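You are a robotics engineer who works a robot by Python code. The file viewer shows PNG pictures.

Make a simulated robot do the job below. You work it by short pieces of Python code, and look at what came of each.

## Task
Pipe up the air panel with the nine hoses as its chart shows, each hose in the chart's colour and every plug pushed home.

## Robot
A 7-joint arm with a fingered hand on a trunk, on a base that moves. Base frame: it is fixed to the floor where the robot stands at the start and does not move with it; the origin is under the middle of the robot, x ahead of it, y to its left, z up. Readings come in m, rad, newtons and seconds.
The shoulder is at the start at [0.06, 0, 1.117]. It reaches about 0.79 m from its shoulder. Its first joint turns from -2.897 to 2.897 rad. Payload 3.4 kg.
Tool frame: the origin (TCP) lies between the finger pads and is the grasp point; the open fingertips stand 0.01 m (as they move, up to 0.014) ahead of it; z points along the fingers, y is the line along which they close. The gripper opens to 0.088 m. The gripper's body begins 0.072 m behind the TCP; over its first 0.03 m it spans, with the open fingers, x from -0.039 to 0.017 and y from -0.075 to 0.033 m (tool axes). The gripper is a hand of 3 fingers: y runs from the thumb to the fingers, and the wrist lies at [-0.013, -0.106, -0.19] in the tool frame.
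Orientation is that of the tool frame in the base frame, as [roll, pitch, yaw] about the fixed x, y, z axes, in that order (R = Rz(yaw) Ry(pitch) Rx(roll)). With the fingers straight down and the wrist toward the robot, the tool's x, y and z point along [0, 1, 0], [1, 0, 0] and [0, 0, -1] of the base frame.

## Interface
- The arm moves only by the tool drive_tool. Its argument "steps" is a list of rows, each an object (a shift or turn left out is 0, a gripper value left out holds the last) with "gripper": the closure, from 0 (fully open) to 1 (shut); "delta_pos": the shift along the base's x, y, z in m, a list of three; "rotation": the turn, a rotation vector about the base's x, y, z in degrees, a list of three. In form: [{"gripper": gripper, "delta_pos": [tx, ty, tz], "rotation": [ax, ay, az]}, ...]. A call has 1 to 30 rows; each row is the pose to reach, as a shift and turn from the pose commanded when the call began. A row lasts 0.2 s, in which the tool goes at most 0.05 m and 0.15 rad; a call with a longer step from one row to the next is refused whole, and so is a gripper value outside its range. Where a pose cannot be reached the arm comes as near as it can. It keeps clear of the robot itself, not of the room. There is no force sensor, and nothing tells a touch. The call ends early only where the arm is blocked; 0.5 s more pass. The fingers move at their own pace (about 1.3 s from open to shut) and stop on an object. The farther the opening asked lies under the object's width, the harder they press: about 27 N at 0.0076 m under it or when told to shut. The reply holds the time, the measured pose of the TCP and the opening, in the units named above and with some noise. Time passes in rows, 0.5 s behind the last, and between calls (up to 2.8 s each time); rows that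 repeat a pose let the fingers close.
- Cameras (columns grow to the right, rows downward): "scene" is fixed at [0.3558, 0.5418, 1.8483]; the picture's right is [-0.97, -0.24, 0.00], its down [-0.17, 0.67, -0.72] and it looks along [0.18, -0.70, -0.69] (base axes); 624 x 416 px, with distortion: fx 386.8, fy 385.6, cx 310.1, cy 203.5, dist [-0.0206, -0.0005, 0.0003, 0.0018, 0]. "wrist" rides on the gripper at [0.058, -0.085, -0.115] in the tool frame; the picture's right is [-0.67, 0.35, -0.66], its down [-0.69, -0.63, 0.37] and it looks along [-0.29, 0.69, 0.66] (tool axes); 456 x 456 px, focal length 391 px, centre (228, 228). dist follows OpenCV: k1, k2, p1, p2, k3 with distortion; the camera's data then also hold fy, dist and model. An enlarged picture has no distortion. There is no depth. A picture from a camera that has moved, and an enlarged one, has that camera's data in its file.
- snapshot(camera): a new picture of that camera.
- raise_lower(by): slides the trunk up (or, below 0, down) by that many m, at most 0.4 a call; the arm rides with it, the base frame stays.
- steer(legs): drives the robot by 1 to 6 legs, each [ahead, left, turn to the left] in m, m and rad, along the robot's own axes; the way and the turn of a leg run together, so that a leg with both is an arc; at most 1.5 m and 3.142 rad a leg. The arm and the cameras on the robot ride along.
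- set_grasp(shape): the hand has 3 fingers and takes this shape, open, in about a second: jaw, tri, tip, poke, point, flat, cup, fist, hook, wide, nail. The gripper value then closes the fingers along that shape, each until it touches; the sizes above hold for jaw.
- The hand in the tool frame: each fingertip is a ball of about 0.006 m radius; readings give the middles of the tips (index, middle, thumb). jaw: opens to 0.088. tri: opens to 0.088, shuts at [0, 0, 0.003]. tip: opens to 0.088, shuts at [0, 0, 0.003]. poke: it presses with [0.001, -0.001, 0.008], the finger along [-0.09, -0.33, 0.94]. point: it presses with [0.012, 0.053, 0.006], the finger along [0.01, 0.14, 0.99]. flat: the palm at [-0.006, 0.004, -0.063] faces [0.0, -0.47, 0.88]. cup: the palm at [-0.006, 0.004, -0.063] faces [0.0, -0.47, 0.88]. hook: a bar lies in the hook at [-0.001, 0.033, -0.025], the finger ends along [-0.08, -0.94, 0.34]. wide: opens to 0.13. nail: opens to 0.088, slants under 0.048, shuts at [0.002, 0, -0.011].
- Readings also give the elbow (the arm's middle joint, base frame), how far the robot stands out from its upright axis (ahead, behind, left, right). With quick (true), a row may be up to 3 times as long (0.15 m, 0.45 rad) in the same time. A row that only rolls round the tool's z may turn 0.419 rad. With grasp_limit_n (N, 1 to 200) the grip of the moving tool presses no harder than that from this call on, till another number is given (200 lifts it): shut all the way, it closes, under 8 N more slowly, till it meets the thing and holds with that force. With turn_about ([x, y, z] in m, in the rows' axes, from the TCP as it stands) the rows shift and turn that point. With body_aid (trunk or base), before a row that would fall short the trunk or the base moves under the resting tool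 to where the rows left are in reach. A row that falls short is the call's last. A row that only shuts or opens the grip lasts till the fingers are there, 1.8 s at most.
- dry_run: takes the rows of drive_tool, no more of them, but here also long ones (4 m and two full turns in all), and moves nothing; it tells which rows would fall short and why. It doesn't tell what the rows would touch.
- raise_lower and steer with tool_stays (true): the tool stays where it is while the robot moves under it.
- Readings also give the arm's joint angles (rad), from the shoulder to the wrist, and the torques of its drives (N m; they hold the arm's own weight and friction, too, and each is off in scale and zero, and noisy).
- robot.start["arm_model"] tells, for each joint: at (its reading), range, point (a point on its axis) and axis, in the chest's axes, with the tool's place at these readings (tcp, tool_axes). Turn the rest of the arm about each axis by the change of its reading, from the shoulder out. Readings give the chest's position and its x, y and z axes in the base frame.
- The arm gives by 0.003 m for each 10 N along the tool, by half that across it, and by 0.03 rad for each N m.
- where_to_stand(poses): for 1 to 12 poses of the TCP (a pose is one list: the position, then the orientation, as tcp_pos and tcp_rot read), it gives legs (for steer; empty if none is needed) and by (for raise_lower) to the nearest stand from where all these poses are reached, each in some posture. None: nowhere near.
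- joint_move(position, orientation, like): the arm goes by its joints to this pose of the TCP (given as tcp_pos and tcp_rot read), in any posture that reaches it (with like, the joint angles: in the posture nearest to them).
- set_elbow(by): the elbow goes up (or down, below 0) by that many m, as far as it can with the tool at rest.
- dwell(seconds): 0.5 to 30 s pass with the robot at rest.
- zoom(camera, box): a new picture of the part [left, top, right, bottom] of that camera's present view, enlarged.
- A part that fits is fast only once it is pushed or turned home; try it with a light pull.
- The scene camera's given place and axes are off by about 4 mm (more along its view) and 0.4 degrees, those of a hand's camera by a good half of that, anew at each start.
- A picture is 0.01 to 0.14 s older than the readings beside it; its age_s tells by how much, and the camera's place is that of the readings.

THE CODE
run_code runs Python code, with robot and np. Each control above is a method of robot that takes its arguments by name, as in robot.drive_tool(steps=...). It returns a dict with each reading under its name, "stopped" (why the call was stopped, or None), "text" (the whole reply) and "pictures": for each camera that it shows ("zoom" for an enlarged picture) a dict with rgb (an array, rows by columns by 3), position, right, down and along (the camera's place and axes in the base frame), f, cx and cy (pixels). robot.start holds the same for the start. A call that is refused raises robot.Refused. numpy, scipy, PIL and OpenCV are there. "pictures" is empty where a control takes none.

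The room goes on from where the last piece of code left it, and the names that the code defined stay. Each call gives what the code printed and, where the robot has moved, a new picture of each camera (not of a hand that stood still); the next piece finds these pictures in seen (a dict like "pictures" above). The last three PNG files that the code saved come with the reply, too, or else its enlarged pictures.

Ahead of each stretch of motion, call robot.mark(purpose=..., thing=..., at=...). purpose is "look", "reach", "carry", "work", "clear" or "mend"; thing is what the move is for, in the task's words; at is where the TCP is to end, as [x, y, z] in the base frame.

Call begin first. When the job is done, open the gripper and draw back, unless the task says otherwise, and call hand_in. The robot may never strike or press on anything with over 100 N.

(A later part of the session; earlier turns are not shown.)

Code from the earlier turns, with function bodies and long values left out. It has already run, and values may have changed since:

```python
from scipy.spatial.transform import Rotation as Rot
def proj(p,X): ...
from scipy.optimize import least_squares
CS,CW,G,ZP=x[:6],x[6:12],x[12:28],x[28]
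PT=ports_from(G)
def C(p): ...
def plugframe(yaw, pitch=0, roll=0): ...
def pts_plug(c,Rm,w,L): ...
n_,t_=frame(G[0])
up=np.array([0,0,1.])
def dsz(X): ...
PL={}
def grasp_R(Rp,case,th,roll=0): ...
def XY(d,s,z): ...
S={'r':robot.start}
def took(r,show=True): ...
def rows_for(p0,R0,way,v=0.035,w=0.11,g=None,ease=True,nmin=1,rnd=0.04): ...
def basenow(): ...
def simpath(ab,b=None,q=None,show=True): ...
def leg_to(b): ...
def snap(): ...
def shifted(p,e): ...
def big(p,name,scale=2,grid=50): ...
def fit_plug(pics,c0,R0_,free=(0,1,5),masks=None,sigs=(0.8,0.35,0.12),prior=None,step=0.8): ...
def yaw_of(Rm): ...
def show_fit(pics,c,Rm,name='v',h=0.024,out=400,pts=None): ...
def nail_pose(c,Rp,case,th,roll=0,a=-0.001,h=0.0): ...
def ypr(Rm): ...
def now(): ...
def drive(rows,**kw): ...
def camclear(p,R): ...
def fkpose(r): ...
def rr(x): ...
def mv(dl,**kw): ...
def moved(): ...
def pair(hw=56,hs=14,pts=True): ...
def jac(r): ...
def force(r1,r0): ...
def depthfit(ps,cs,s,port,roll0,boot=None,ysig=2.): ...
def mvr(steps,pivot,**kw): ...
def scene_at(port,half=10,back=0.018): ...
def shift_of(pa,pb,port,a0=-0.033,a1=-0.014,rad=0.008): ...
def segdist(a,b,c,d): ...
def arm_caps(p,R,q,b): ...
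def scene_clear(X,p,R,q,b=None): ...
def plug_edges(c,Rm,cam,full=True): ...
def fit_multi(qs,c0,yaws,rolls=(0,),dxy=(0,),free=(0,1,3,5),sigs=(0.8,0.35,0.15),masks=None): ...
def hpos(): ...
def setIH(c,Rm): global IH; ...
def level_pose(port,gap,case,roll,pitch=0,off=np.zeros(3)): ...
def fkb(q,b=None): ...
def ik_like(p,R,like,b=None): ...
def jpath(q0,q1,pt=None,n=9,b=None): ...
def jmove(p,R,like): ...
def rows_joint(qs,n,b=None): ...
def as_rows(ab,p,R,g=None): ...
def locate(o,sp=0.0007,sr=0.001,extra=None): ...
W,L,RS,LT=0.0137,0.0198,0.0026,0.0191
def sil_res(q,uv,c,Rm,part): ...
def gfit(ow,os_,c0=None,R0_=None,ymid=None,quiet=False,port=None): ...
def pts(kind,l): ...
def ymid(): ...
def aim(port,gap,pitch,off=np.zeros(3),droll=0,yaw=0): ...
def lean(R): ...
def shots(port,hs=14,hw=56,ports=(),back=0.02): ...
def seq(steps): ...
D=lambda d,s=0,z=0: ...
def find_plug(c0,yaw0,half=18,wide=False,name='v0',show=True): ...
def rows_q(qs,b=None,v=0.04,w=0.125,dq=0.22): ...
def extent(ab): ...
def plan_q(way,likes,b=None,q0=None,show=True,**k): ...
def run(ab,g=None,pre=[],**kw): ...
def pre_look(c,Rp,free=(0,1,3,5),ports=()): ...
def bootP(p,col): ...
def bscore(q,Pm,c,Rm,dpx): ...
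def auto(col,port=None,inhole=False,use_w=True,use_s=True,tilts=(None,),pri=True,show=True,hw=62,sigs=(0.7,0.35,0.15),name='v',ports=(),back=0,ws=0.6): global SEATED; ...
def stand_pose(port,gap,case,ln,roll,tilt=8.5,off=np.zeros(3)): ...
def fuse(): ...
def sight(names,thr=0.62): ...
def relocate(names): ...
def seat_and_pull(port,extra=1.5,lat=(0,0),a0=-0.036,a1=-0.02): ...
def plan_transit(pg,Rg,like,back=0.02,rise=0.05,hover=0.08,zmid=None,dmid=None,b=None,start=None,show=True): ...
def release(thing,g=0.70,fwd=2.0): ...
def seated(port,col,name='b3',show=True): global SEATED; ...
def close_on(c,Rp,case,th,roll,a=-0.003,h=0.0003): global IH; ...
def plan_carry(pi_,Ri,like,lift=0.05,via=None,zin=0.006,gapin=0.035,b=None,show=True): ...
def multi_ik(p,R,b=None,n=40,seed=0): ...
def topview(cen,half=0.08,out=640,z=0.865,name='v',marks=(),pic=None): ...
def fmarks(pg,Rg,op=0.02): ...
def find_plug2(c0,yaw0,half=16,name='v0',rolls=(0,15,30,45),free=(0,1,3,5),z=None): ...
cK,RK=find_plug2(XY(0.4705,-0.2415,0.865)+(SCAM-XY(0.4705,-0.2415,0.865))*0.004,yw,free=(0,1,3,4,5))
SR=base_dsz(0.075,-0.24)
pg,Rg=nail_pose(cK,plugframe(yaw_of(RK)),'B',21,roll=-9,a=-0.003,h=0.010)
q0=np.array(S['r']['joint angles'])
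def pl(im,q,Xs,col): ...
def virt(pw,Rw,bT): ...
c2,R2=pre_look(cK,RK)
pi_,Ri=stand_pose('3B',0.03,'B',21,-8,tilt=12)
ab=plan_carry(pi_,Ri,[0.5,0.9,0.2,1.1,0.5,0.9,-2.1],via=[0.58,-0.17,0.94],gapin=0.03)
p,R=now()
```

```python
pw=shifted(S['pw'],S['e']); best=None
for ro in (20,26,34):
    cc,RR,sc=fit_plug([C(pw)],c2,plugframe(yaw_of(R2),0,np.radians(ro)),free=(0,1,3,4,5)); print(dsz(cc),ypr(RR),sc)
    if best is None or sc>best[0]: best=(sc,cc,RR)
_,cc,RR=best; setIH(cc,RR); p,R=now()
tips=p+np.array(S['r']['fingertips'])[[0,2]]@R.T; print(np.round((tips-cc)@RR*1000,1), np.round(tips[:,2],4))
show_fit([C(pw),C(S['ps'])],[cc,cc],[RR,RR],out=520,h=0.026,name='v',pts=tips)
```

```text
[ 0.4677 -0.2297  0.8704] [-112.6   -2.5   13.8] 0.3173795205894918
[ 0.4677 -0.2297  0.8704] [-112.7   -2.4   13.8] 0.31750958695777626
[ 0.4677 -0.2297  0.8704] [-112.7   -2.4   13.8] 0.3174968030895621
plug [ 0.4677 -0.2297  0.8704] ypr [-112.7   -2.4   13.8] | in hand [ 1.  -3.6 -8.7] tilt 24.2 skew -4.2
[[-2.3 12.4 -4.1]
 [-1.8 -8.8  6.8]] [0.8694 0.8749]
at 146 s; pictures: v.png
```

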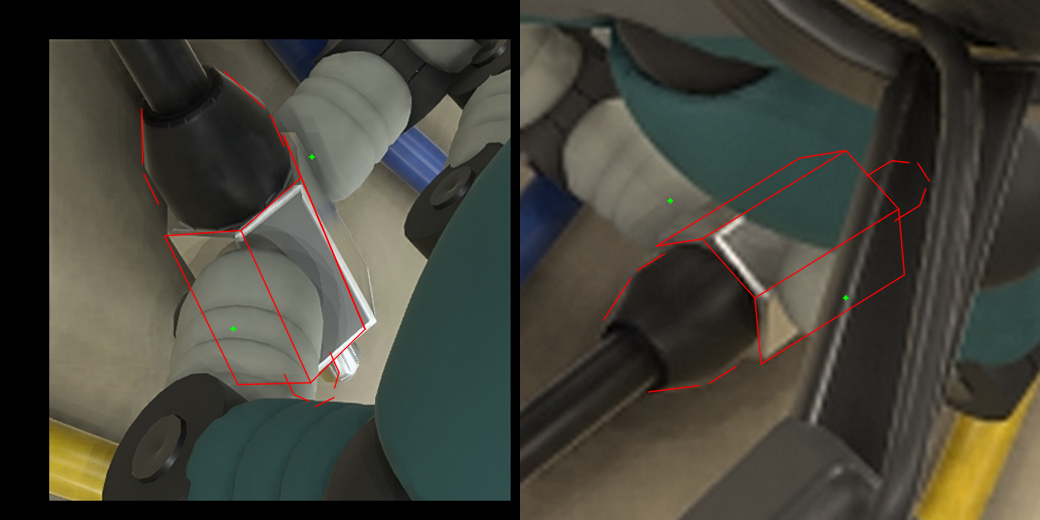

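```python
big(S['pw'],'v',scale=2,grid=50)
```

```text
at 146 s; pictures: v.png
```

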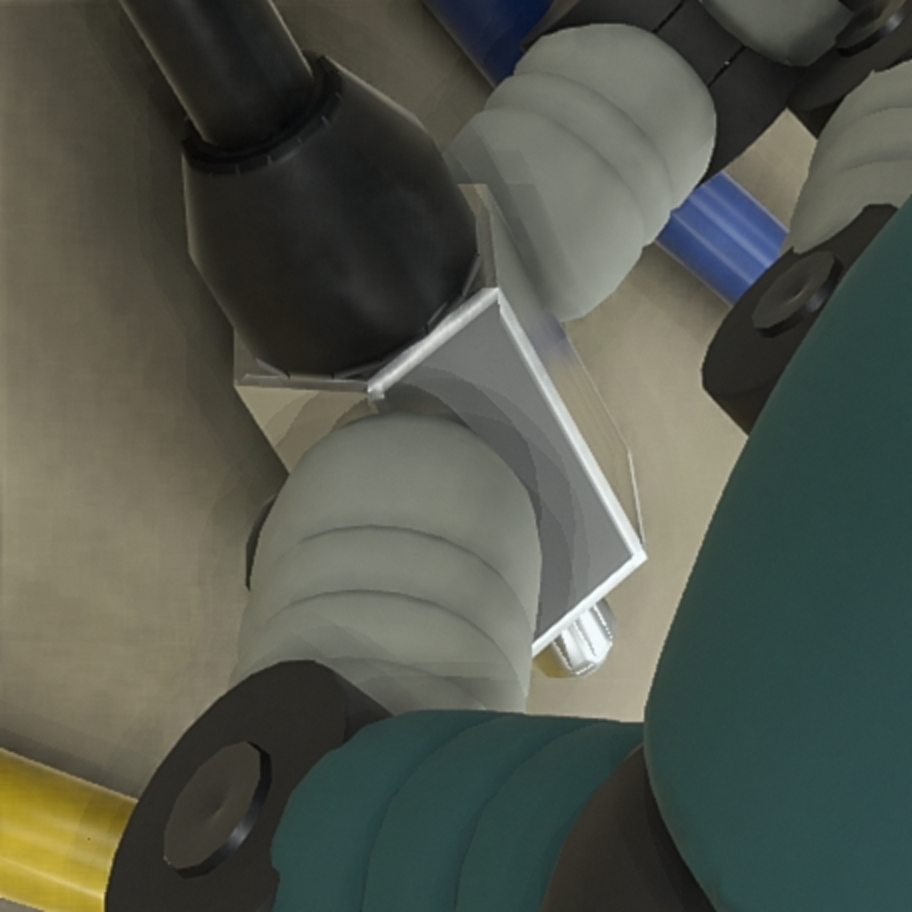

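```python
def pnp(q,P2,c0,R0_,sc=2):
    """P2: list of (k,'B'|'F',u,v) in the enlarged picture"""
    def un_(x): return c0+x[:3]/1000,R0_@Rot.from_rotvec(np.radians(x[3:])).as_matrix()
    def f(x):
        c,Rm=un_(x); F,B=pts_plug(c,Rm,W,L); o=[]
        for k,e,u,v in P2:
            X=c+Rm[:,0]*LT if e=='T' else (F if e=='F' else B)[k%6]
            o.append((proj(q,X)-((np.array([u,v])+0.5)/sc-0.5))/(1.5 if e!='T' else 5))
        return np.concatenate(o+[x[:3]/2.0,x[3:]/20])
    s=least_squares(f,np.zeros(6)); print('res',np.round(s.fun,1)); return un_(s.x)
cc,RR=pnp(C(pw),[(0,'B',489,185),(1,'B',499,290),(2,'B',370,392),(3,'B',235,386),(1,'F',645,556),(0,'F',630,450)],c2,R2)
setIH(cc,RR); lv=plugframe(yaw_of(RR)); print(np.round((tips-cc)@lv*1000,1),np.round((tips-cc)@RR*1000,1))
show_fit([C(pw),C(S['ps'])],[cc,cc],[RR,RR],out=450,h=0.026,name='v',pts=tips)
```

```text
res [-0.3 -0.   0.1 -0.4 -0.2  0.6  0.2 -0.5  0.4  0.5 -0.3 -0.2  0.5 -0.4 -0.3 -0.1  0.1  0. ]
plug [ 0.4695 -0.2317  0.8698] ypr [-106.9   -1.8   24.8] | in hand [-0.2 -1.1 -8.1] tilt 22.7 skew 1.4
[[ -2.4  10.9  -0.4]
 [ -4.  -12.2   5.1]] [[-2.4  9.7 -5. ]
 [-4.1 -9.   9.7]]
at 146 s; pictures: v.png
```

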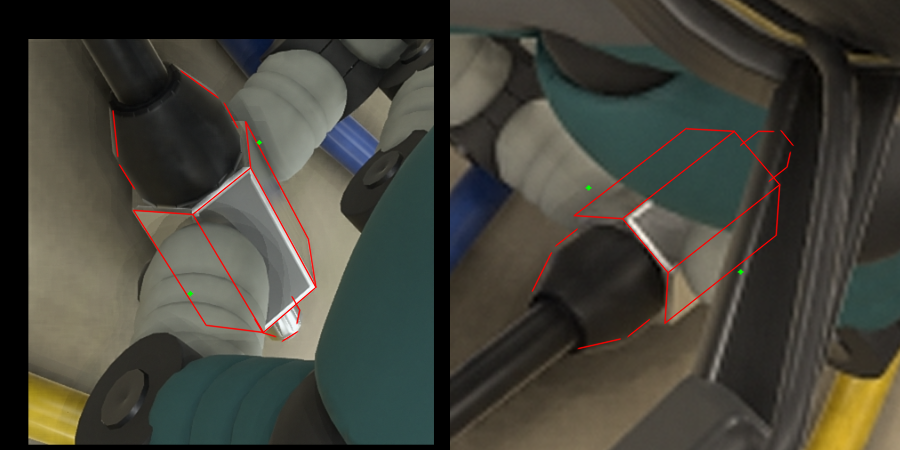

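```python
pi_,Ri=stand_pose('3B',0.04,'B',21,-6,tilt=12)
ab=plan_carry(pi_,Ri,[0.5,0.9,0.2,1.1,0.5,0.9,-2.1],via=[0.575,-0.17,0.945],gapin=0.03)
robot.mark(purpose='carry',thing='black hose, plug for 3B',at=[float(a) for a in pi_])
r=run(ab,g=1.0,grasp_limit_n=27)
print(r['opening'],r['fingertips'])
c,Rm=auto('k','3B',tilts=(8,15))
```

```text
21 rows; postures [[0.08, 0.4, -0.52, 2.22, -0.34, 0.01, -0.0], [0.24, 0.58, -0.13, 1.64, 0.03, 0.67, -1.07], [0.58, 0.93, 0.28, 1.2, 0.49, 1.02, -2.38], [0.52, 1.07, 0.26, 0.97, 0.46, 1.09, -2.32]]
 front [0.518 0.534 0.566 0.594 0.617 0.63  0.639 0.647 0.658 0.669 0.703] 
 low [0.876 0.913 0.918 0.925 0.934 0.93  0.92  0.915 0.916 0.923 0.92 ]
[[0.47, -0.232, 0.885], [0.485, -0.231, 0.924], [0.513, -0.221, 0.93], [0.541, -0.202, 0.938], [0.567, -0.177, 0.948], [0.586, -0.158, 0.944], [0.602, -0.144, 0.933], [0.62, -0.129, 0.927], [0.639, -0.116, 0.926], [0.66, -0.105, 0.932], [0.695, -0.103, 0.928]]
t 150.9 stopped None tcp dsz [ 0.6964 -0.1002  0.9197] open 0.004 q [0.745, 1.161, 0.742, 1.0, -0.042, 1.035, -2.1] tq [-0.1, -13.62, 3.41, -3.56, 0.29, -0.03, -0.01]
  err mm [-1.8  2.9 -2.4] [-1.1  2.2 -1. ] deg [-0.1  0.1 -0.3]
0.004 [[0.0037, 0.0095, -0.0096], [-0.0074, -0.0018, -0.0493], [0.0026, -0.0111, -0.0117]]
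plug [ 0.6926 -0.101   0.9247] ypr [-0.8  5.3 27.2] | in hand [ 0.7 -2.1 -6.9] tilt 15.6 skew -1.1
score 0.52 tip - port [-42.    1.   -4.7] scene off [ 0.2 -0.4  0.4] lean 20.9
at 151 s; pictures: scene, wrist, v.png
```

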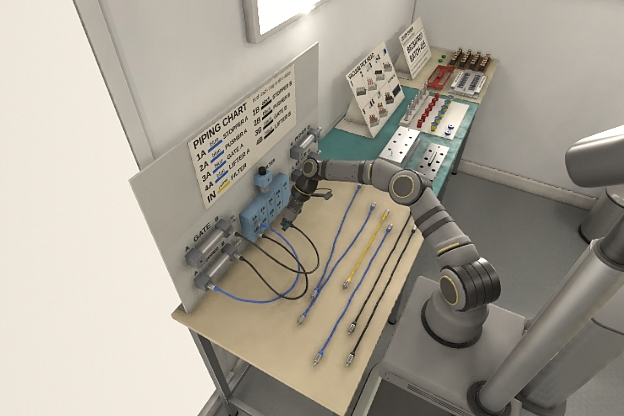

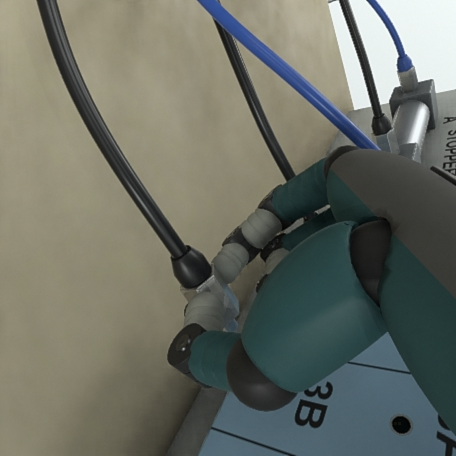

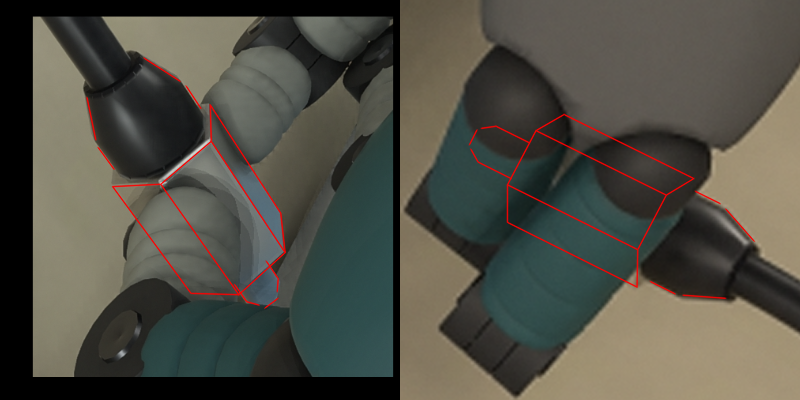

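```python
robot.mark(purpose='carry',thing='black hose, plug for 3B',at=[float(a) for a in now()[0]])
r=took(robot.steer(legs=[leg_to(SR)],tool_stays=True)); snap(); S['e']=np.zeros(6)
print(r['text'][:300]); b=basenow(); print(dsz(np.array([b[0],b[1],0])),b[2:])
```

```text
t 156.5 stopped None tcp dsz [ 0.6948 -0.0942  0.92  ] open 0.0041 q [0.297, 1.025, 0.693, 1.244, -0.061, 0.646, -1.662] tq [0.12, -13.19, 3.58, -3.91, 0.2, -0.21, -0.02]
t: 156.5
tcp_pos: [0.6485, -0.2667, 0.92]
tcp_rot: [-3.025, 0.364, 2.922]
opening: 0.0041
shape: nail
fingertips: [[0.0037, 0.0095, -0.0096], [-0.0069, -0.0009, -0.0499], [0.0018, -0.0119, -0.0113]]
joint angles: [0.297, 1.025, 0.693, 1.244, -0.061, 0.646, -1.662]
joint torques: [0.12, -13.19, 3.58,
[ 0.0782 -0.2371  0.    ] [-0.257   1.1169]
at 157 s; pictures: scene, wrist
```

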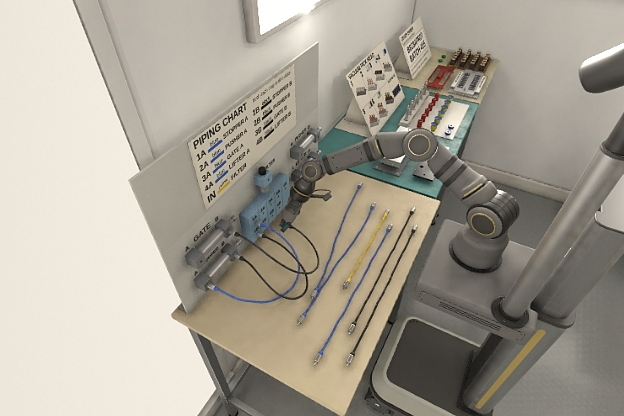

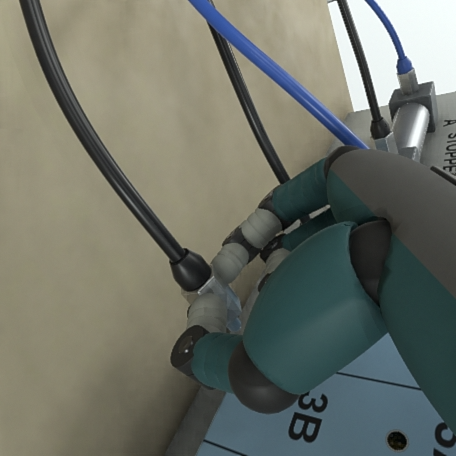

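```python
fuse()
relocate(['3A','4A','4B','2A','IN'])
c,Rm=auto('k','3B',tilts=(None,(12,3)))
show_fit([C(shifted(S['pw'],S['e'])),C(S['ps'])],[c,c+S['o']],[Rm,Rm],out=560,h=0.022,name='v')
```

```text
3A 0.76 [ 1.3 -0.1] | 2A 0.0 [-5.5 -2.6] | 
stand shift [ 0.7 -0.7 -0.1] [ 0.1  0.6  0.7 -1.3 -0.1 -0.1 -0.2 -0.4 -0.3 -0.6  1. ]
plug [ 0.6932 -0.0953  0.9265] ypr [ 1.3  9.1 23.8] | in hand [-0.5 -1.1 -5.7] tilt 11.9 skew 0.5
score 0.49 tip - port [-41.5   7.6  -1.8] scene off [ 0.5 -0.   0.3] lean 21.0
at 157 s; pictures: v.png
```

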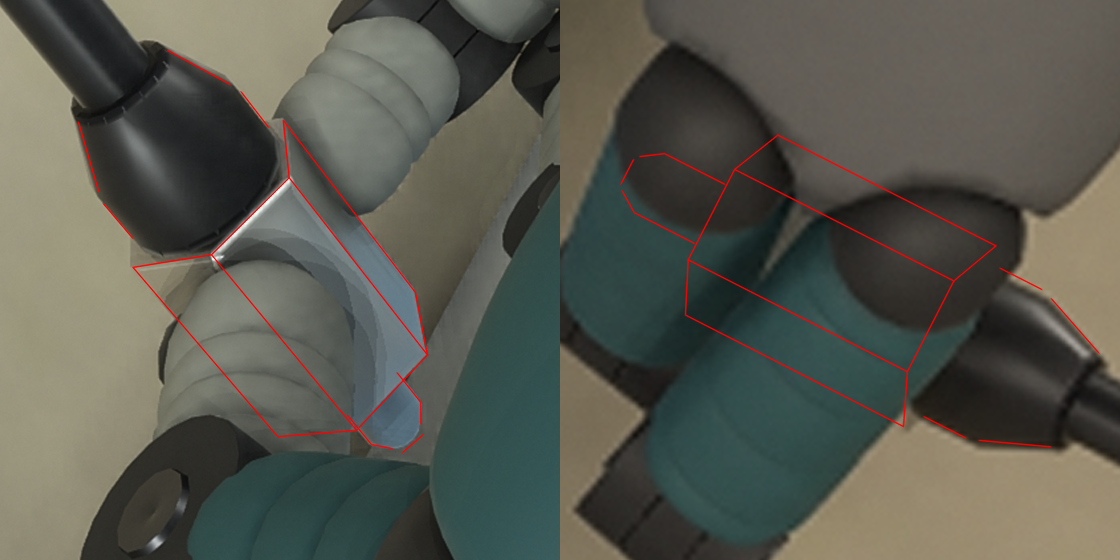

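```python
pi_,Ri=aim('3B',0.004,8.5,yaw=-0.5)
print(dsz(pi_),lean(Ri))
rows,ab=rows_for(*now(),[(pi_-n_*0.012,Ri),(pi_,Ri)],v=0.012,w=0.08,rnd=0.008); simpath(ab)
robot.mark(purpose='carry',thing='black hose, plug for 3B',at=[float(a) for a in pi_])
r=run(ab); FREE=r
relocate(['3A','4A','4B','2A','2B'])
c,Rm=auto('k','3B',tilts=(None,(14,0)))
show_fit([C(shifted(S['pw'],S['e'])),C(S['ps'])],[c,c+S['o']],[Rm,Rm],out=500,h=0.022,name='v')
```

```text
[ 0.7324 -0.1018  0.9229] 20.3
end q [ 0.22  1.15  0.68  0.97 -0.09  0.78 -1.64] err 0.0 elbow [ 0.3864 -0.2718  1.1995] wrist [ 0.6749 -0.1861  1.1153] sw 0.538 margin [2.56 0.91 1.87 0.93 2.77 1.23 1.35]
t 157.9 stopped None tcp dsz [ 0.7335 -0.1017  0.9229] open 0.0041 q [0.208, 1.161, 0.66, 0.932, -0.073, 0.794, -1.651] tq [-0.15, -14.0, 2.99, -4.38, 0.2, -0.25, -0.03]
  err mm [1.7 0.7 1. ] [ 1.1  0.1 -0. ] deg [ 0.2 -0.1  0.3]
3A 0.86 [-0.6  1.1] | 4B 0.46 [0.6 1.1] | 2A 0.0 [ 5.5 -2.9] | 2B 0.42 [ 0.  -5.1] | 
stand shift [-0.6  0.1 -0.8] [-0.3 -0.4 -0.8  0.4 -1.2 -0.   0.2  0.2  0.2  0.8  0.2]
plug [ 0.7315 -0.102   0.9293] ypr [ 0.7  7.7 22.6] | in hand [-0.3 -1.6 -6.3] tilt 12.6 skew 1.6
score 0.63 tip - port [-3.4  0.8  0.4] scene off [-0.1  0.2 -0.2] lean 20.4
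at 158 s; pictures: scene, wrist, v.png
```

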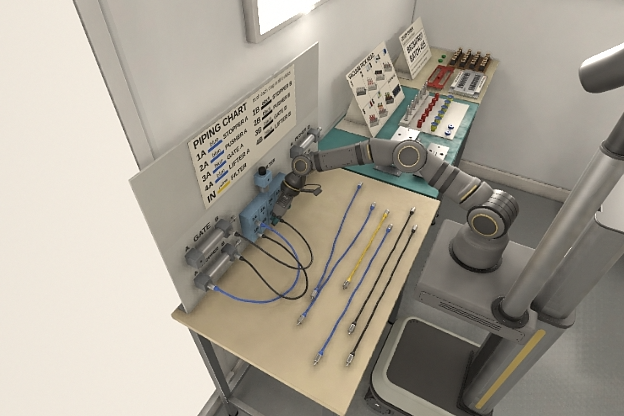

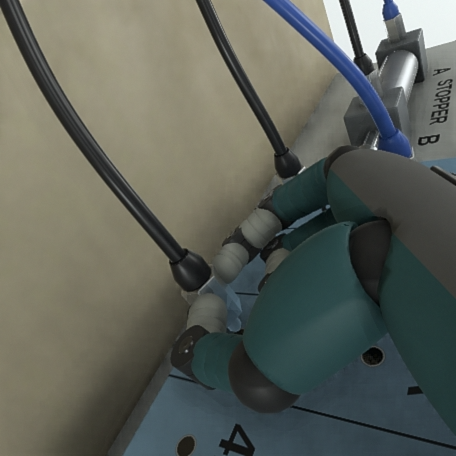

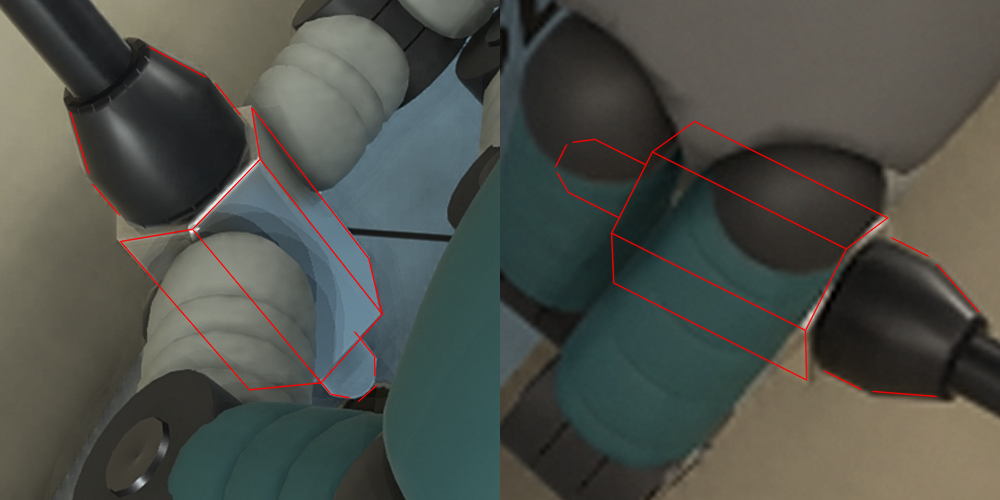

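```python
robot.mark(purpose='work',thing='black hose, plug into 3B',at=[float(a) for a in now()[0]+XY(0.014,-0.001,0.002)])
r=mv([(2.5,-0.6,-0.3),(5,-0.8,-0.3),(7,-1.1,0.6),(8,-1.6,2.0)]); moved(); print(force(r,FREE))
relocate(['3A','4A','4B'])
c,Rm=auto('k','3B',tilts=(None,(17,0)),inhole=True,pri=False)
show_fit([C(shifted(S['pw'],S['e'])),C(S['ps'])],[c,c+S['o']],[Rm,Rm],out=500,h=0.022,name='v')
```

```text
t 159.2 stopped None tcp dsz [ 0.7392 -0.1017  0.9245] open 0.0037 q [0.188, 1.189, 0.656, 0.866, -0.077, 0.831, -1.655] tq [0.51, -16.0, 2.94, -6.48, 0.12, -1.01, -0.12]
moved fk [ 5.3 -0.6  0.8] tcp [5.7 0.  1.6]
[ 3.2 -0.8  2.4]
3A 0.42 [-2.4  1.2] | 4B 0.83 [-0.3 -0. ] | 
stand shift [-0.2  0.2  0.2] [-0.1 -0.  -0.2  0.4  0.3  0.   0.  -0.   0.1 -0.4 -0.6]
plug [ 0.7374 -0.1026  0.93  ] ypr [ 0.2  4.  23.6] | in hand [-0.3 -1.2 -6.1] tilt 16.2 skew 1.5
score 0.66 tip - port [ 2.6 -0.1 -0.1] scene off [-0.2 -0.  -0.1] lean 20.2
at 159 s; pictures: scene, wrist, v.png
```

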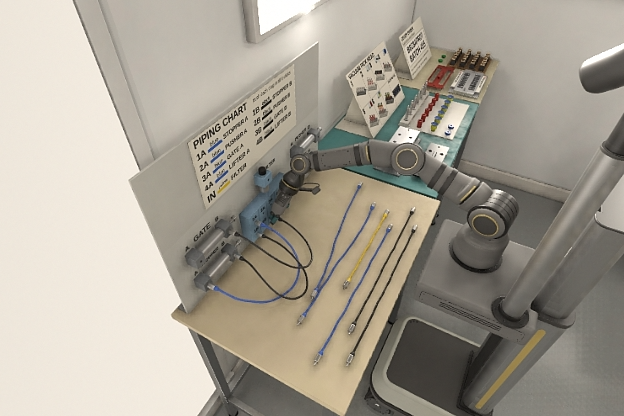

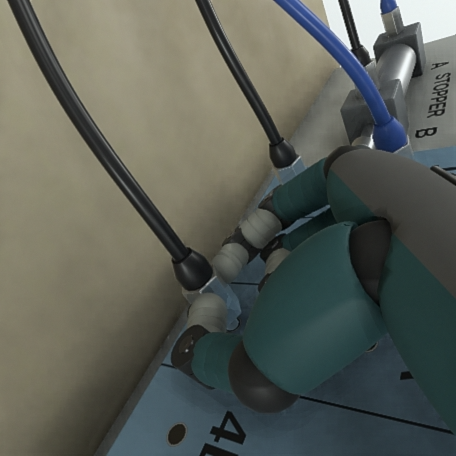

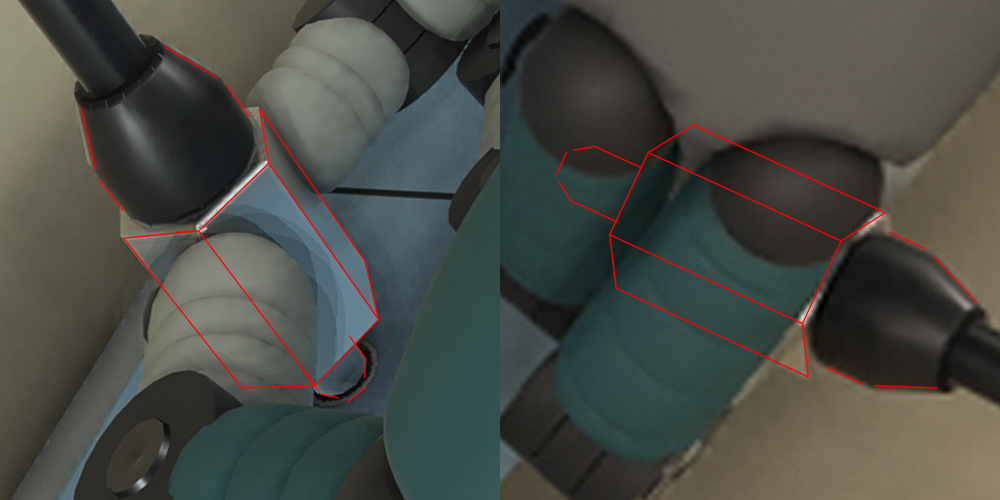

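```python
r=mv([(3,-0.1,0.2),(6.5,-0.2,0.3),(10,-0.3,0.3),(13,-0.3,0.3)]); moved(); print(force(r,FREE))
relocate(['4A','4B'])
c,Rm=auto('k','3B',inhole=True,pri=False,back=0.002,tilts=(None,(17,0,-10)))
```

```text
t 160.4 stopped None tcp dsz [ 0.7479 -0.1007  0.9245] open 0.0036 q [0.138, 1.258, 0.649, 0.71, -0.082, 0.904, -1.662] tq [2.66, -16.84, 2.16, -8.9, -0.26, -3.51, -0.36]
moved fk [11.9  1.   1.1] tcp [8.7 0.9 0. ]
[15.5 -1.  -0.3]
4B 0.84 [-1.7  0.6] | 
stand shift [-0.6  1.4 -0.2] [ 0.4 -0.4 -0.3  2.1 -0.2  0.2 -0.1  0.3  0.9 -0.5  0.9]
plug [ 0.7427 -0.1017  0.9306] ypr [-4.   3.2 26.6] | in hand [ 3.7 -1.4 -6.9] tilt 17.6 skew -2.9
score 0.7 tip - port [ 8.1 -0.6  0.3] scene off [ 0.2 -0.2  0.2] lean 20.4
at 160 s; pictures: scene, wrist, v.png
```

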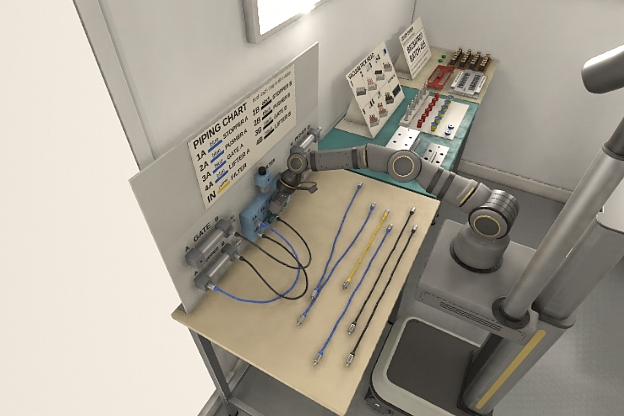

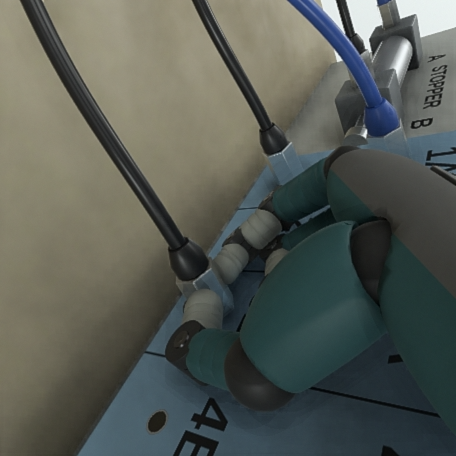

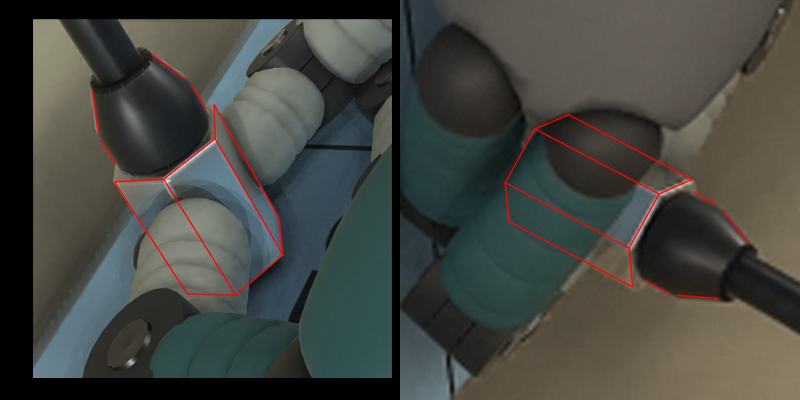

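```python
pa=scene_at('3B')
r=mv([(1,-0.9,0.1),(2.5,-1.4,0.2)]); moved(); print(force(r,FREE)); pb=scene_at('3B'); print(shift_of(pa,pb,'3B',-0.036,-0.02,0.006))
relocate(['4A','4B'])
c,Rm=auto('k','3B',inhole=True,pri=False)
```

```text
t 161.1 stopped None tcp dsz [ 0.7505 -0.1006  0.9253] open 0.0042 q [0.131, 1.274, 0.651, 0.682, -0.084, 0.92, -1.676] tq [4.55, -18.76, 1.47, -11.28, -0.52, -4.74, -0.29]
moved fk [ 1.1 -0.1 -1.6] tcp [2.6 0.2 0.8]
[20.8 -2.9  1.2]
(array([ 1.41, -0.95]), np.float64(0.996))
4B 0.84 [0.1 1.3] | 
stand shift [-0.5 -0.3 -0.6] [-0.5 -0.2 -0.8 -0.2 -0.9  0.   0.3  0.  -0.4  0.4 -0.5]
plug [ 0.7438 -0.1014  0.9305] ypr [-4.9  3.3 29.1] | in hand [ 3.9 -1.7 -7.3] tilt 17.9 skew -4.4
score 0.68 tip - port [ 9.1 -0.7  0.3] scene off [-0.  -0.2  0.2] lean 20.6
at 161 s; pictures: scene, wrist, v.png
```

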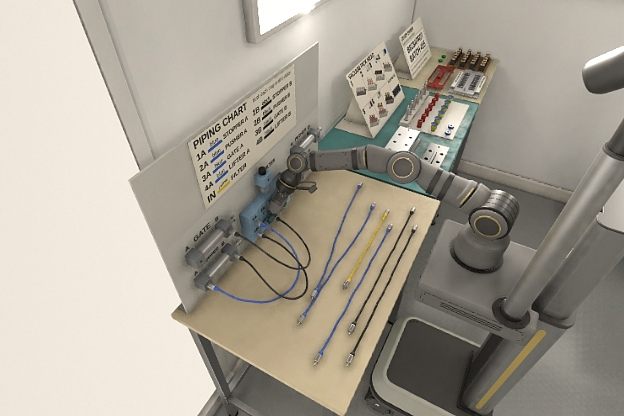

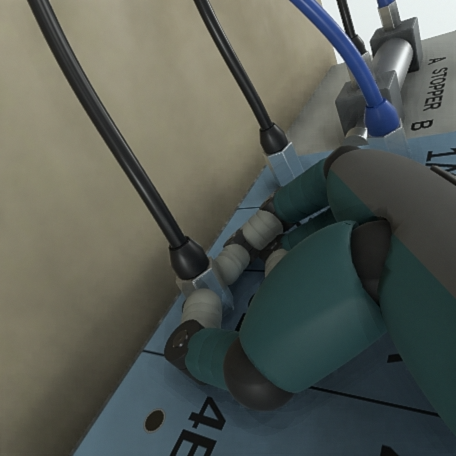

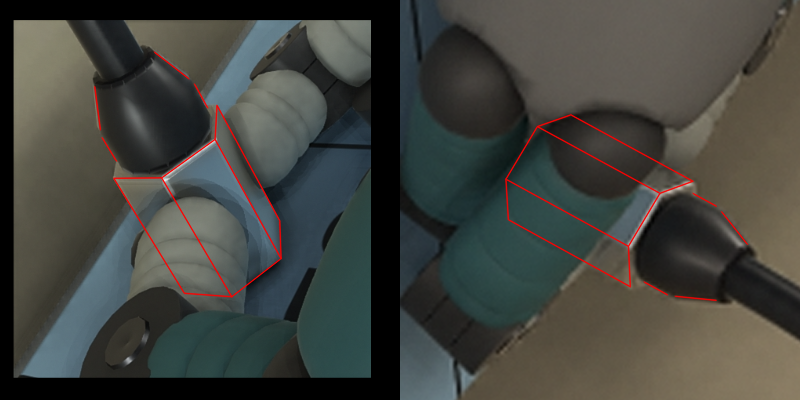

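```python
ok=seat_and_pull('3B',extra=0.8,lat=(0.8,-0.3))
relocate(['4A','4B']); c,Rm=auto('k','3B',inhole=True,pri=False,back=-0.001,name='v1')
topview(XY(0.5,-0.15,0.865),half=0.36,out=800,name='v0',pic=robot.zoom(camera='scene',box=[200,140,500,380])['pictures']['zoom']);
for yw in (-90,-110,-130):
    pg,Rg=nail_pose(XY(0.37,-0.41,ZP),plugframe(G[0]+np.radians(yw)),'A',21,roll=2,a=-0.003)
    print(yw)
    for q in sorted(multi_ik(pg,Rg,n=20),key=lambda q:q[6]): print('  ',np.round(q,2),np.round(dsz(fkb(q)[2][3]),3) )
```

```text
t 161.8 stopped None tcp dsz [ 0.7507 -0.1005  0.9253] open 0.0043 q [0.127, 1.279, 0.651, 0.674, -0.084, 0.923, -1.677] tq [4.48, -18.98, 1.36, -11.83, -0.53, -5.29, -0.33]
press [23.7 -2.3  0.6] (array([ 0.06, -0.05]), np.float64(0.999))
t 162.9 stopped None tcp dsz [ 0.7467 -0.1026  0.9249] open 0.0032 q [0.168, 1.218, 0.653, 0.798, -0.079, 0.859, -1.66] tq [1.39, -14.16, 1.36, -3.35, -0.05, 1.01, 0.21]
pull [-6.9 -4.2  1.3] (array([-3.1 ,  4.14]), np.float64(0.968))
4B 0.84 [-2.3  1. ] | 
stand shift [-1.   1.7 -0. ] [ 0.4 -0.8 -0.8  2.8 -0.   0.4 -0.1  0.4  1.1  0.2  0.3]
plug [ 0.7434 -0.1028  0.9303] ypr [ 0.7  4.2 25.8] | in hand [ 2.  -1.3 -6.1] tilt 16.3 skew 2.0
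score 0.69 tip - port [ 8.8 -0.2  0.4] scene off [ 0.1 -0.1  0.2] lean 20.5
-90
   [ 0.29  0.65  0.02  2.07 -0.53  1.05 -2.87] [ 0.317 -0.289  1.304]
   [ 0.81  0.75  0.58  2.07 -0.87  1.24 -2.61] [ 0.29  -0.369  1.287]
   [ 0.87  0.78  0.64  2.07  2.23 -1.27  0.56] [ 0.286 -0.379  1.283]
   [-0.78  1.3  -1.17  2.07  0.73  1.14  2.4 ] [ 0.342 -0.081  1.174]
   [-0.33  0.78 -0.64  2.07 -0.02  0.95  3.  ] [ 0.339 -0.192  1.282]
-110
   [ 0.38  0.71  0.03  1.93 -0.34  1.16 -2.77] [ 0.323 -0.31   1.291]
   [ 0.86  0.82  0.57  1.93 -0.69  1.31 -2.5 ] [ 0.29  -0.385  1.273]
   [ 0.97  0.88  0.7   1.93  2.36 -1.37  0.71] [ 0.281 -0.405  1.263]
   [-0.6   1.29 -1.14  1.93  0.73  1.34  2.65] [ 0.367 -0.119  1.177]
   [-0.32  0.92 -0.76  1.93  0.28  1.15  3.  ] [ 0.358 -0.191  1.255]
-130
   [ 0.48  0.77  0.03  1.82 -0.17  1.25 -2.65] [ 0.323 -0.331  1.28 ]
   [ 0.93  0.87  0.56  1.82 -0.53  1.35 -2.37] [ 0.284 -0.402  1.262]
   [ 1.08  0.96  0.75  1.82  2.47 -1.42  0.88] [ 0.268 -0.427  1.245]
   [-0.43  1.27 -1.11  1.82  0.77  1.49  2.89] [ 0.383 -0.161  1.18 ]
at 163 s; pictures: scene, wrist, v.png, v1.png, v0.png
```

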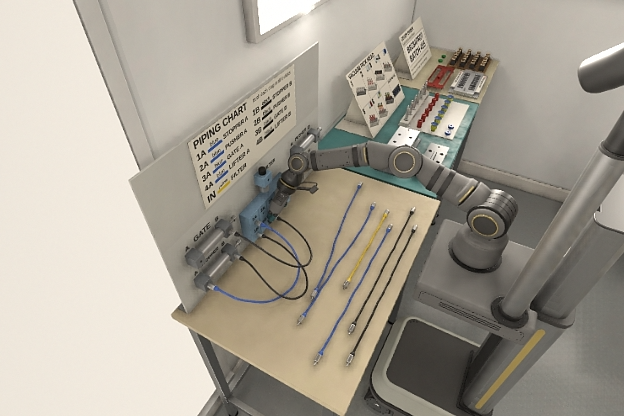

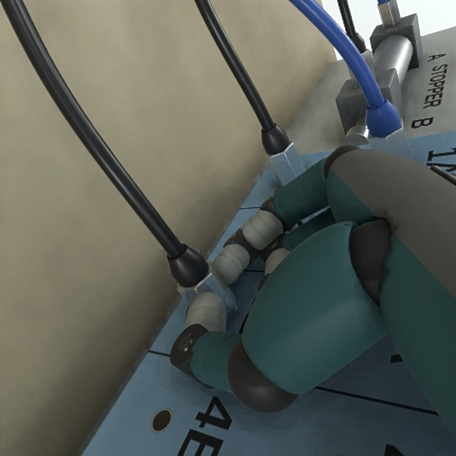

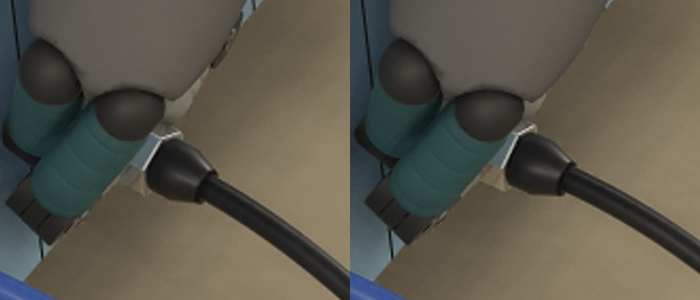

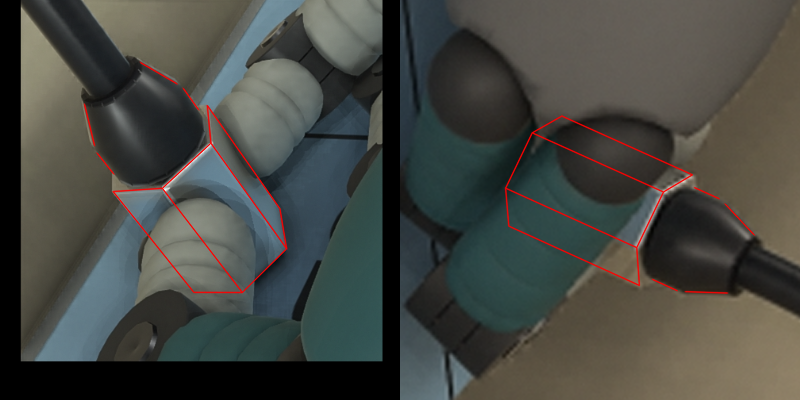

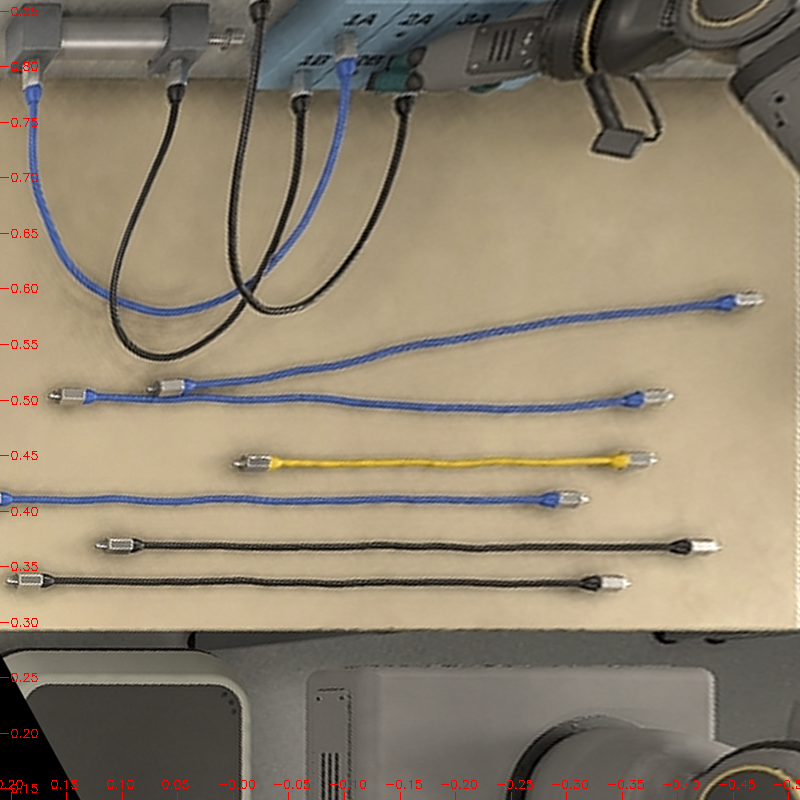

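```python
cK,RK=find_plug(PL['k3R'][0],PL['k3R'][1],wide=True)
pg,Rg=nail_pose(cK,RK,'A',23,roll=2,a=-0.003,h=0.009)
for lk in ([-0.78,1.3,-1.17,2.07,0.73,1.14,2.4],[-0.6,1.0,-0.95,2.07,0.3,1.0,2.7]):
    q,e=ik_like(pg,Rg,np.array(lk)); qh,_=ik_like(pg+up*0.09,Rg,q); print(np.round(q,2),np.round(qh,2),dsz(fkb(q)[2][3]))
LA=np.array([0.0,1.1,-0.3,0.8,-0.2,1.0,2.3])
for port in ('LIB','PUB'):
  for ln,ro in ((23,20),(25,30),(27,35)):
    pi_,Ri=stand_pose(port,-0.016,'A',ln,ro,tilt=ln); q,e=ik_like(pi_,Ri,LA); P_=fkb(q)[2]
    print(port,ln,ro,np.round(q,2),round(e,4),'sw',np.linalg.norm(P_[5]-P_[1]).round(3),round(scene_clear(PT[port]-n_*0.03,pi_,Ri,q),4),camclear(pi_,Ri).round(3))
```

```text
plug on table [ 0.3655 -0.4121  0.8686] [-90.8  -0.    0. ] 0.42
[-0.81  1.3  -1.2   2.1   0.72  1.15  2.43] [-0.92  1.19 -1.46  2.13  0.55  1.31  2.35] [ 0.3384 -0.0757  1.1748]
[-0.62  0.98 -0.96  2.1   0.33  0.99  2.74] [-0.81  0.78 -1.23  2.13  0.17  1.18  2.71] [ 0.3406 -0.1285  1.2464]
LIB 23 20 [ 0.22  1.05 -0.09  0.89 -0.21  0.81  1.63] 0.0 sw 0.545 0.0182 [ 0.776 -0.381  1.099]
LIB 25 30 [ 0.33  1.07  0.02  0.85 -0.09  0.84  1.53] 0.0001 sw 0.549 0.0191 [ 0.771 -0.409  1.104]
LIB 27 35 [ 0.39  1.07  0.08  0.85 -0.03  0.84  1.5 ] 0.0 sw 0.548 0.0193 [ 0.767 -0.422  1.105]
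PUB 23 20 [ 0.22  0.95 -0.11  0.73 -0.15  1.07  1.55] 0.0001 sw 0.558 0.0193 [ 0.776 -0.381  1.204]
PUB 25 30 [ 0.31  0.99 -0.02  0.66 -0.03  1.11  1.5 ] 0.0001 sw 0.563 0.0202 [ 0.771 -0.409  1.209]
PUB 27 35 [0.36 0.98 0.02 0.67 0.03 1.1  1.49] 0.0001 sw 0.562 0.0205 [ 0.767 -0.422  1.21 ]
at 163 s; pictures: v0.png
```

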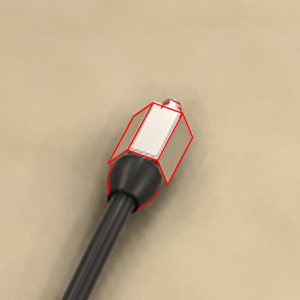

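```python
p,R=now(); q0=np.array(S['r']['joint angles'])
qh,_=ik_like(pg+up*0.09,Rg,np.array([-0.85,0.95,-1.33,2.13,0.35,1.25,2.55])); print(np.round(qh,2))
pr=p-n_*0.02-R[:,2]*0.05; qr,_=ik_like(pr,R,q0)
def jsweep(q0,q1,n=11):
    ab_=[fkb(q0+(q1-q0)*f)[:2] for f in np.linspace(0,1,n)]; dm,zm=extent(ab_)
    for f,a,d_,z_ in zip(np.linspace(0,1,n),ab_,dm,zm):
        P_=fkb(q0+(q1-q0)*f)[2]; print(round(f,1),'tcp',np.round(dsz(a[0]),3),'front',round(d_,3),'low',round(z_,3),'elbow',np.round(dsz(P_[3]),2),'wrist',np.round(dsz(P_[5]),2))
ps_=XY(0.62,-0.14,1.02); Rs_=Rot.from_rotvec(up*np.radians(-20)).as_matrix()@R
qs_,_=ik_like(ps_,Rs_,qr); print(np.round(qs_,2)); jsweep(qs_,qh)
```

```text
[-0.87  0.95 -1.34  2.13  0.34  1.22  2.55]
[ 0.5   0.42  0.71  1.8   0.18  0.48 -1.38]
0.0 tcp [ 0.62 -0.14  1.02] front 0.628 low 1.02 elbow [ 0.26 -0.28  1.34] wrist [ 0.54 -0.2   1.21]
0.1 tcp [ 0.577 -0.155  0.961] front 0.614 low 0.961 elbow [ 0.28 -0.27  1.33] wrist [ 0.54 -0.21  1.17]
0.2 tcp [ 0.534 -0.17   0.916] front 0.594 low 0.913 elbow [ 0.3  -0.26  1.33] wrist [ 0.54 -0.23  1.13]
0.3 tcp [ 0.493 -0.188  0.883] front 0.573 low 0.875 elbow [ 0.31 -0.25  1.32] wrist [ 0.53 -0.24  1.09]
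0.4 tcp [ 0.459 -0.211  0.861] front 0.563 low 0.849 elbow [ 0.32 -0.23  1.31] wrist [ 0.52 -0.26  1.06]
0.5 tcp [ 0.432 -0.24   0.847] front 0.552 low 0.835 elbow [ 0.33 -0.21  1.3 ] wrist [ 0.51 -0.28  1.05]
0.6 tcp [ 0.411 -0.275  0.843] front 0.545 low 0.834 elbow [ 0.33 -0.19  1.29] wrist [ 0.5  -0.29  1.04]
0.7 tcp [ 0.396 -0.315  0.852] front 0.54 low 0.847 elbow [ 0.33 -0.17  1.28] wrist [ 0.49 -0.31  1.05]
0.8 tcp [ 0.384 -0.355  0.874] front 0.525 low 0.875 elbow [ 0.33 -0.14  1.27] wrist [ 0.48 -0.32  1.07]
0.9 tcp [ 0.375 -0.389  0.91 ] front 0.518 low 0.911 elbow [ 0.32 -0.12  1.27] wrist [ 0.47 -0.33  1.09]
1.0 tcp [ 0.365 -0.412  0.957] front 0.511 low 0.959 elbow [ 0.31 -0.09  1.26] wrist [ 0.47 -0.33  1.13]
at 163 s; pictures: none, as the robot has not moved
```

```python
def Rz(deg): return Rot.from_rotvec(up*np.radians(deg)).as_matrix()
RW=lambda case,yaw,ln,ro=0: grasp_R(plugframe(G[0]+np.radians(yaw)),case,ln,ro)
def plan_turn(way,likes,show=True):
    ab=plan_q(way,likes,show=show,v=0.045,w=0.143,dq=0.28)
    if show: print(np.round([dsz(a[0]) for a in ab[::3]],3).tolist())
    return ab
p,R=now()
way=[(p-n_*0.02-R[:,2]*0.05,R),(XY(0.665,-0.15,1.04),RW('B',-80,8,-5)),(XY(0.57,-0.28,1.04),RW('A',5,6,5))]
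likes=[None,[0.3,0.5,0.3,1.5,0,0.5,-0.5],[-0.2,0.4,-0.5,1.7,0,0.8,1.2]]
ab=plan_turn(way,likes); qe=simpath(ab)
print(robot.dry_run(steps=as_rows(ab,p,R)[:30])['text'])
```

```text
25 rows; postures [[0.28, 0.97, 0.69, 1.14, -0.05, 0.77, -1.6], [-0.13, 0.46, 0.08, 1.53, -0.28, 0.6, 0.15], [-0.61, 0.33, -0.57, 1.8, -0.46, 1.01, 1.82]]
 front [0.744 0.708 0.704 0.704 0.705 0.707 0.7   0.685 0.667 0.647 0.625 0.628 0.627] 
 low [0.942 0.97  0.975 0.987 1.005 1.027 1.036 1.029 1.027 1.028 1.031 1.037 1.041]
[[0.738, -0.099, 0.942], [0.691, -0.104, 0.973], [0.676, -0.12, 0.989], [0.668, -0.137, 1.016], [0.656, -0.158, 1.035], [0.63, -0.186, 1.028], [0.608, -0.217, 1.028], [0.588, -0.251, 1.033], [0.57, -0.28, 1.04]]
end q [-0.64  0.33 -0.61  1.8  -0.44  1.    1.81] err 0.0002 elbow [ 0.2407 -0.1869  1.3542] wrist [ 0.5298 -0.194   1.236 ] sw 0.41 margin [2.22 0.93 1.89 0.76 2.42 1.   1.19]
every row is in reach
fingertips at the last pose, as now bent (base frame): [[0.476, -0.425, 1.047], [0.464, -0.417, 1.088], [0.48, -0.405, 1.051]]
at 163 s; pictures: scene, wrist
```

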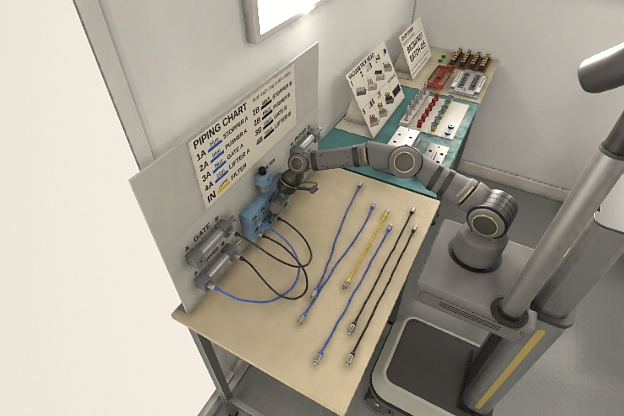

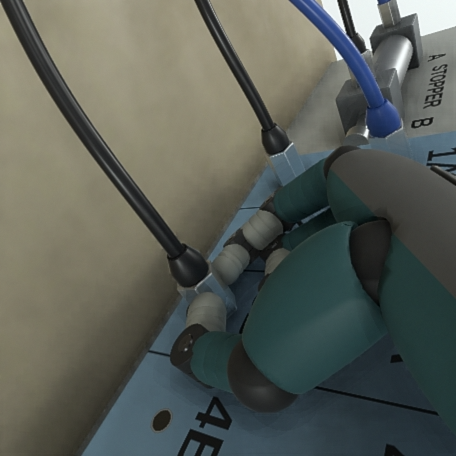

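```python
release('black hose, plug in 3B',fwd=2.5)
p,R=now(); way[0]=(p-n_*0.02-R[:,2]*0.055,R)
ab=plan_turn(way,likes,show=False)
robot.mark(purpose='reach',thing='black hose, plug for LIFTER B',at=[float(a) for a in pg])
r=run(ab); fuse()
seated('3B','k')
ab=plan_turn([(pg+up*0.08,Rg),(pg,Rg)],[qh,None]); simpath(ab)
p,R=now(); print(robot.dry_run(steps=as_rows(ab,p,R)[:30])['text'])
```

```text
t 164.3 stopped None tcp dsz [ 0.7467 -0.103   0.9257] open 0.0273 q [0.164, 1.222, 0.651, 0.785, -0.079, 0.866, -1.656] tq [-0.69, -14.06, 2.69, -4.64, 0.28, -0.24, 0.0]
t 169.9 stopped None tcp dsz [ 0.5682 -0.2799  1.0388] open 0.0267 q [-0.628, 0.337, -0.604, 1.798, -0.438, 1.0, 1.815] tq [-0.49, -8.47, -1.62, -4.54, -0.43, -0.07, 0.03]
  err mm [-0.9  1.  -1.6] [-1.8  0.1 -1.2] deg [ 0.2 -0.2 -0.1]
3B depth 8.1 yaw,pitch [0.9 2.5] score 0.58
15 rows; postures [[-0.84, 0.98, -1.3, 2.12, 0.36, 1.2, 2.55], [-0.71, 1.13, -1.08, 2.08, 0.52, 1.06, 2.58]]
 front [0.625 0.616 0.598 0.571 0.543 0.528 0.514 0.511] 
 low [1.029 0.992 0.965 0.949 0.941 0.942 0.929 0.869]
[[0.561, -0.286, 1.028], [0.508, -0.324, 0.975], [0.453, -0.36, 0.947], [0.404, -0.389, 0.94], [0.369, -0.412, 0.927]]
end q [-0.82  1.32 -1.21  2.09  0.74  1.16  2.41] err 0.0002 elbow [ 0.3378 -0.0735  1.1701] wrist [ 0.4661 -0.3274  1.0407] sw 0.347 margin [2.   0.74 1.24 0.45 2.12 0.79 0.57]
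every row is in reach
fingertips at the last pose, as now bent (base frame): [[0.23, -0.483, 0.876], [0.257, -0.47, 0.901], [0.269, -0.494, 0.879]]
at 170 s; pictures: scene, wrist, b3.png
```

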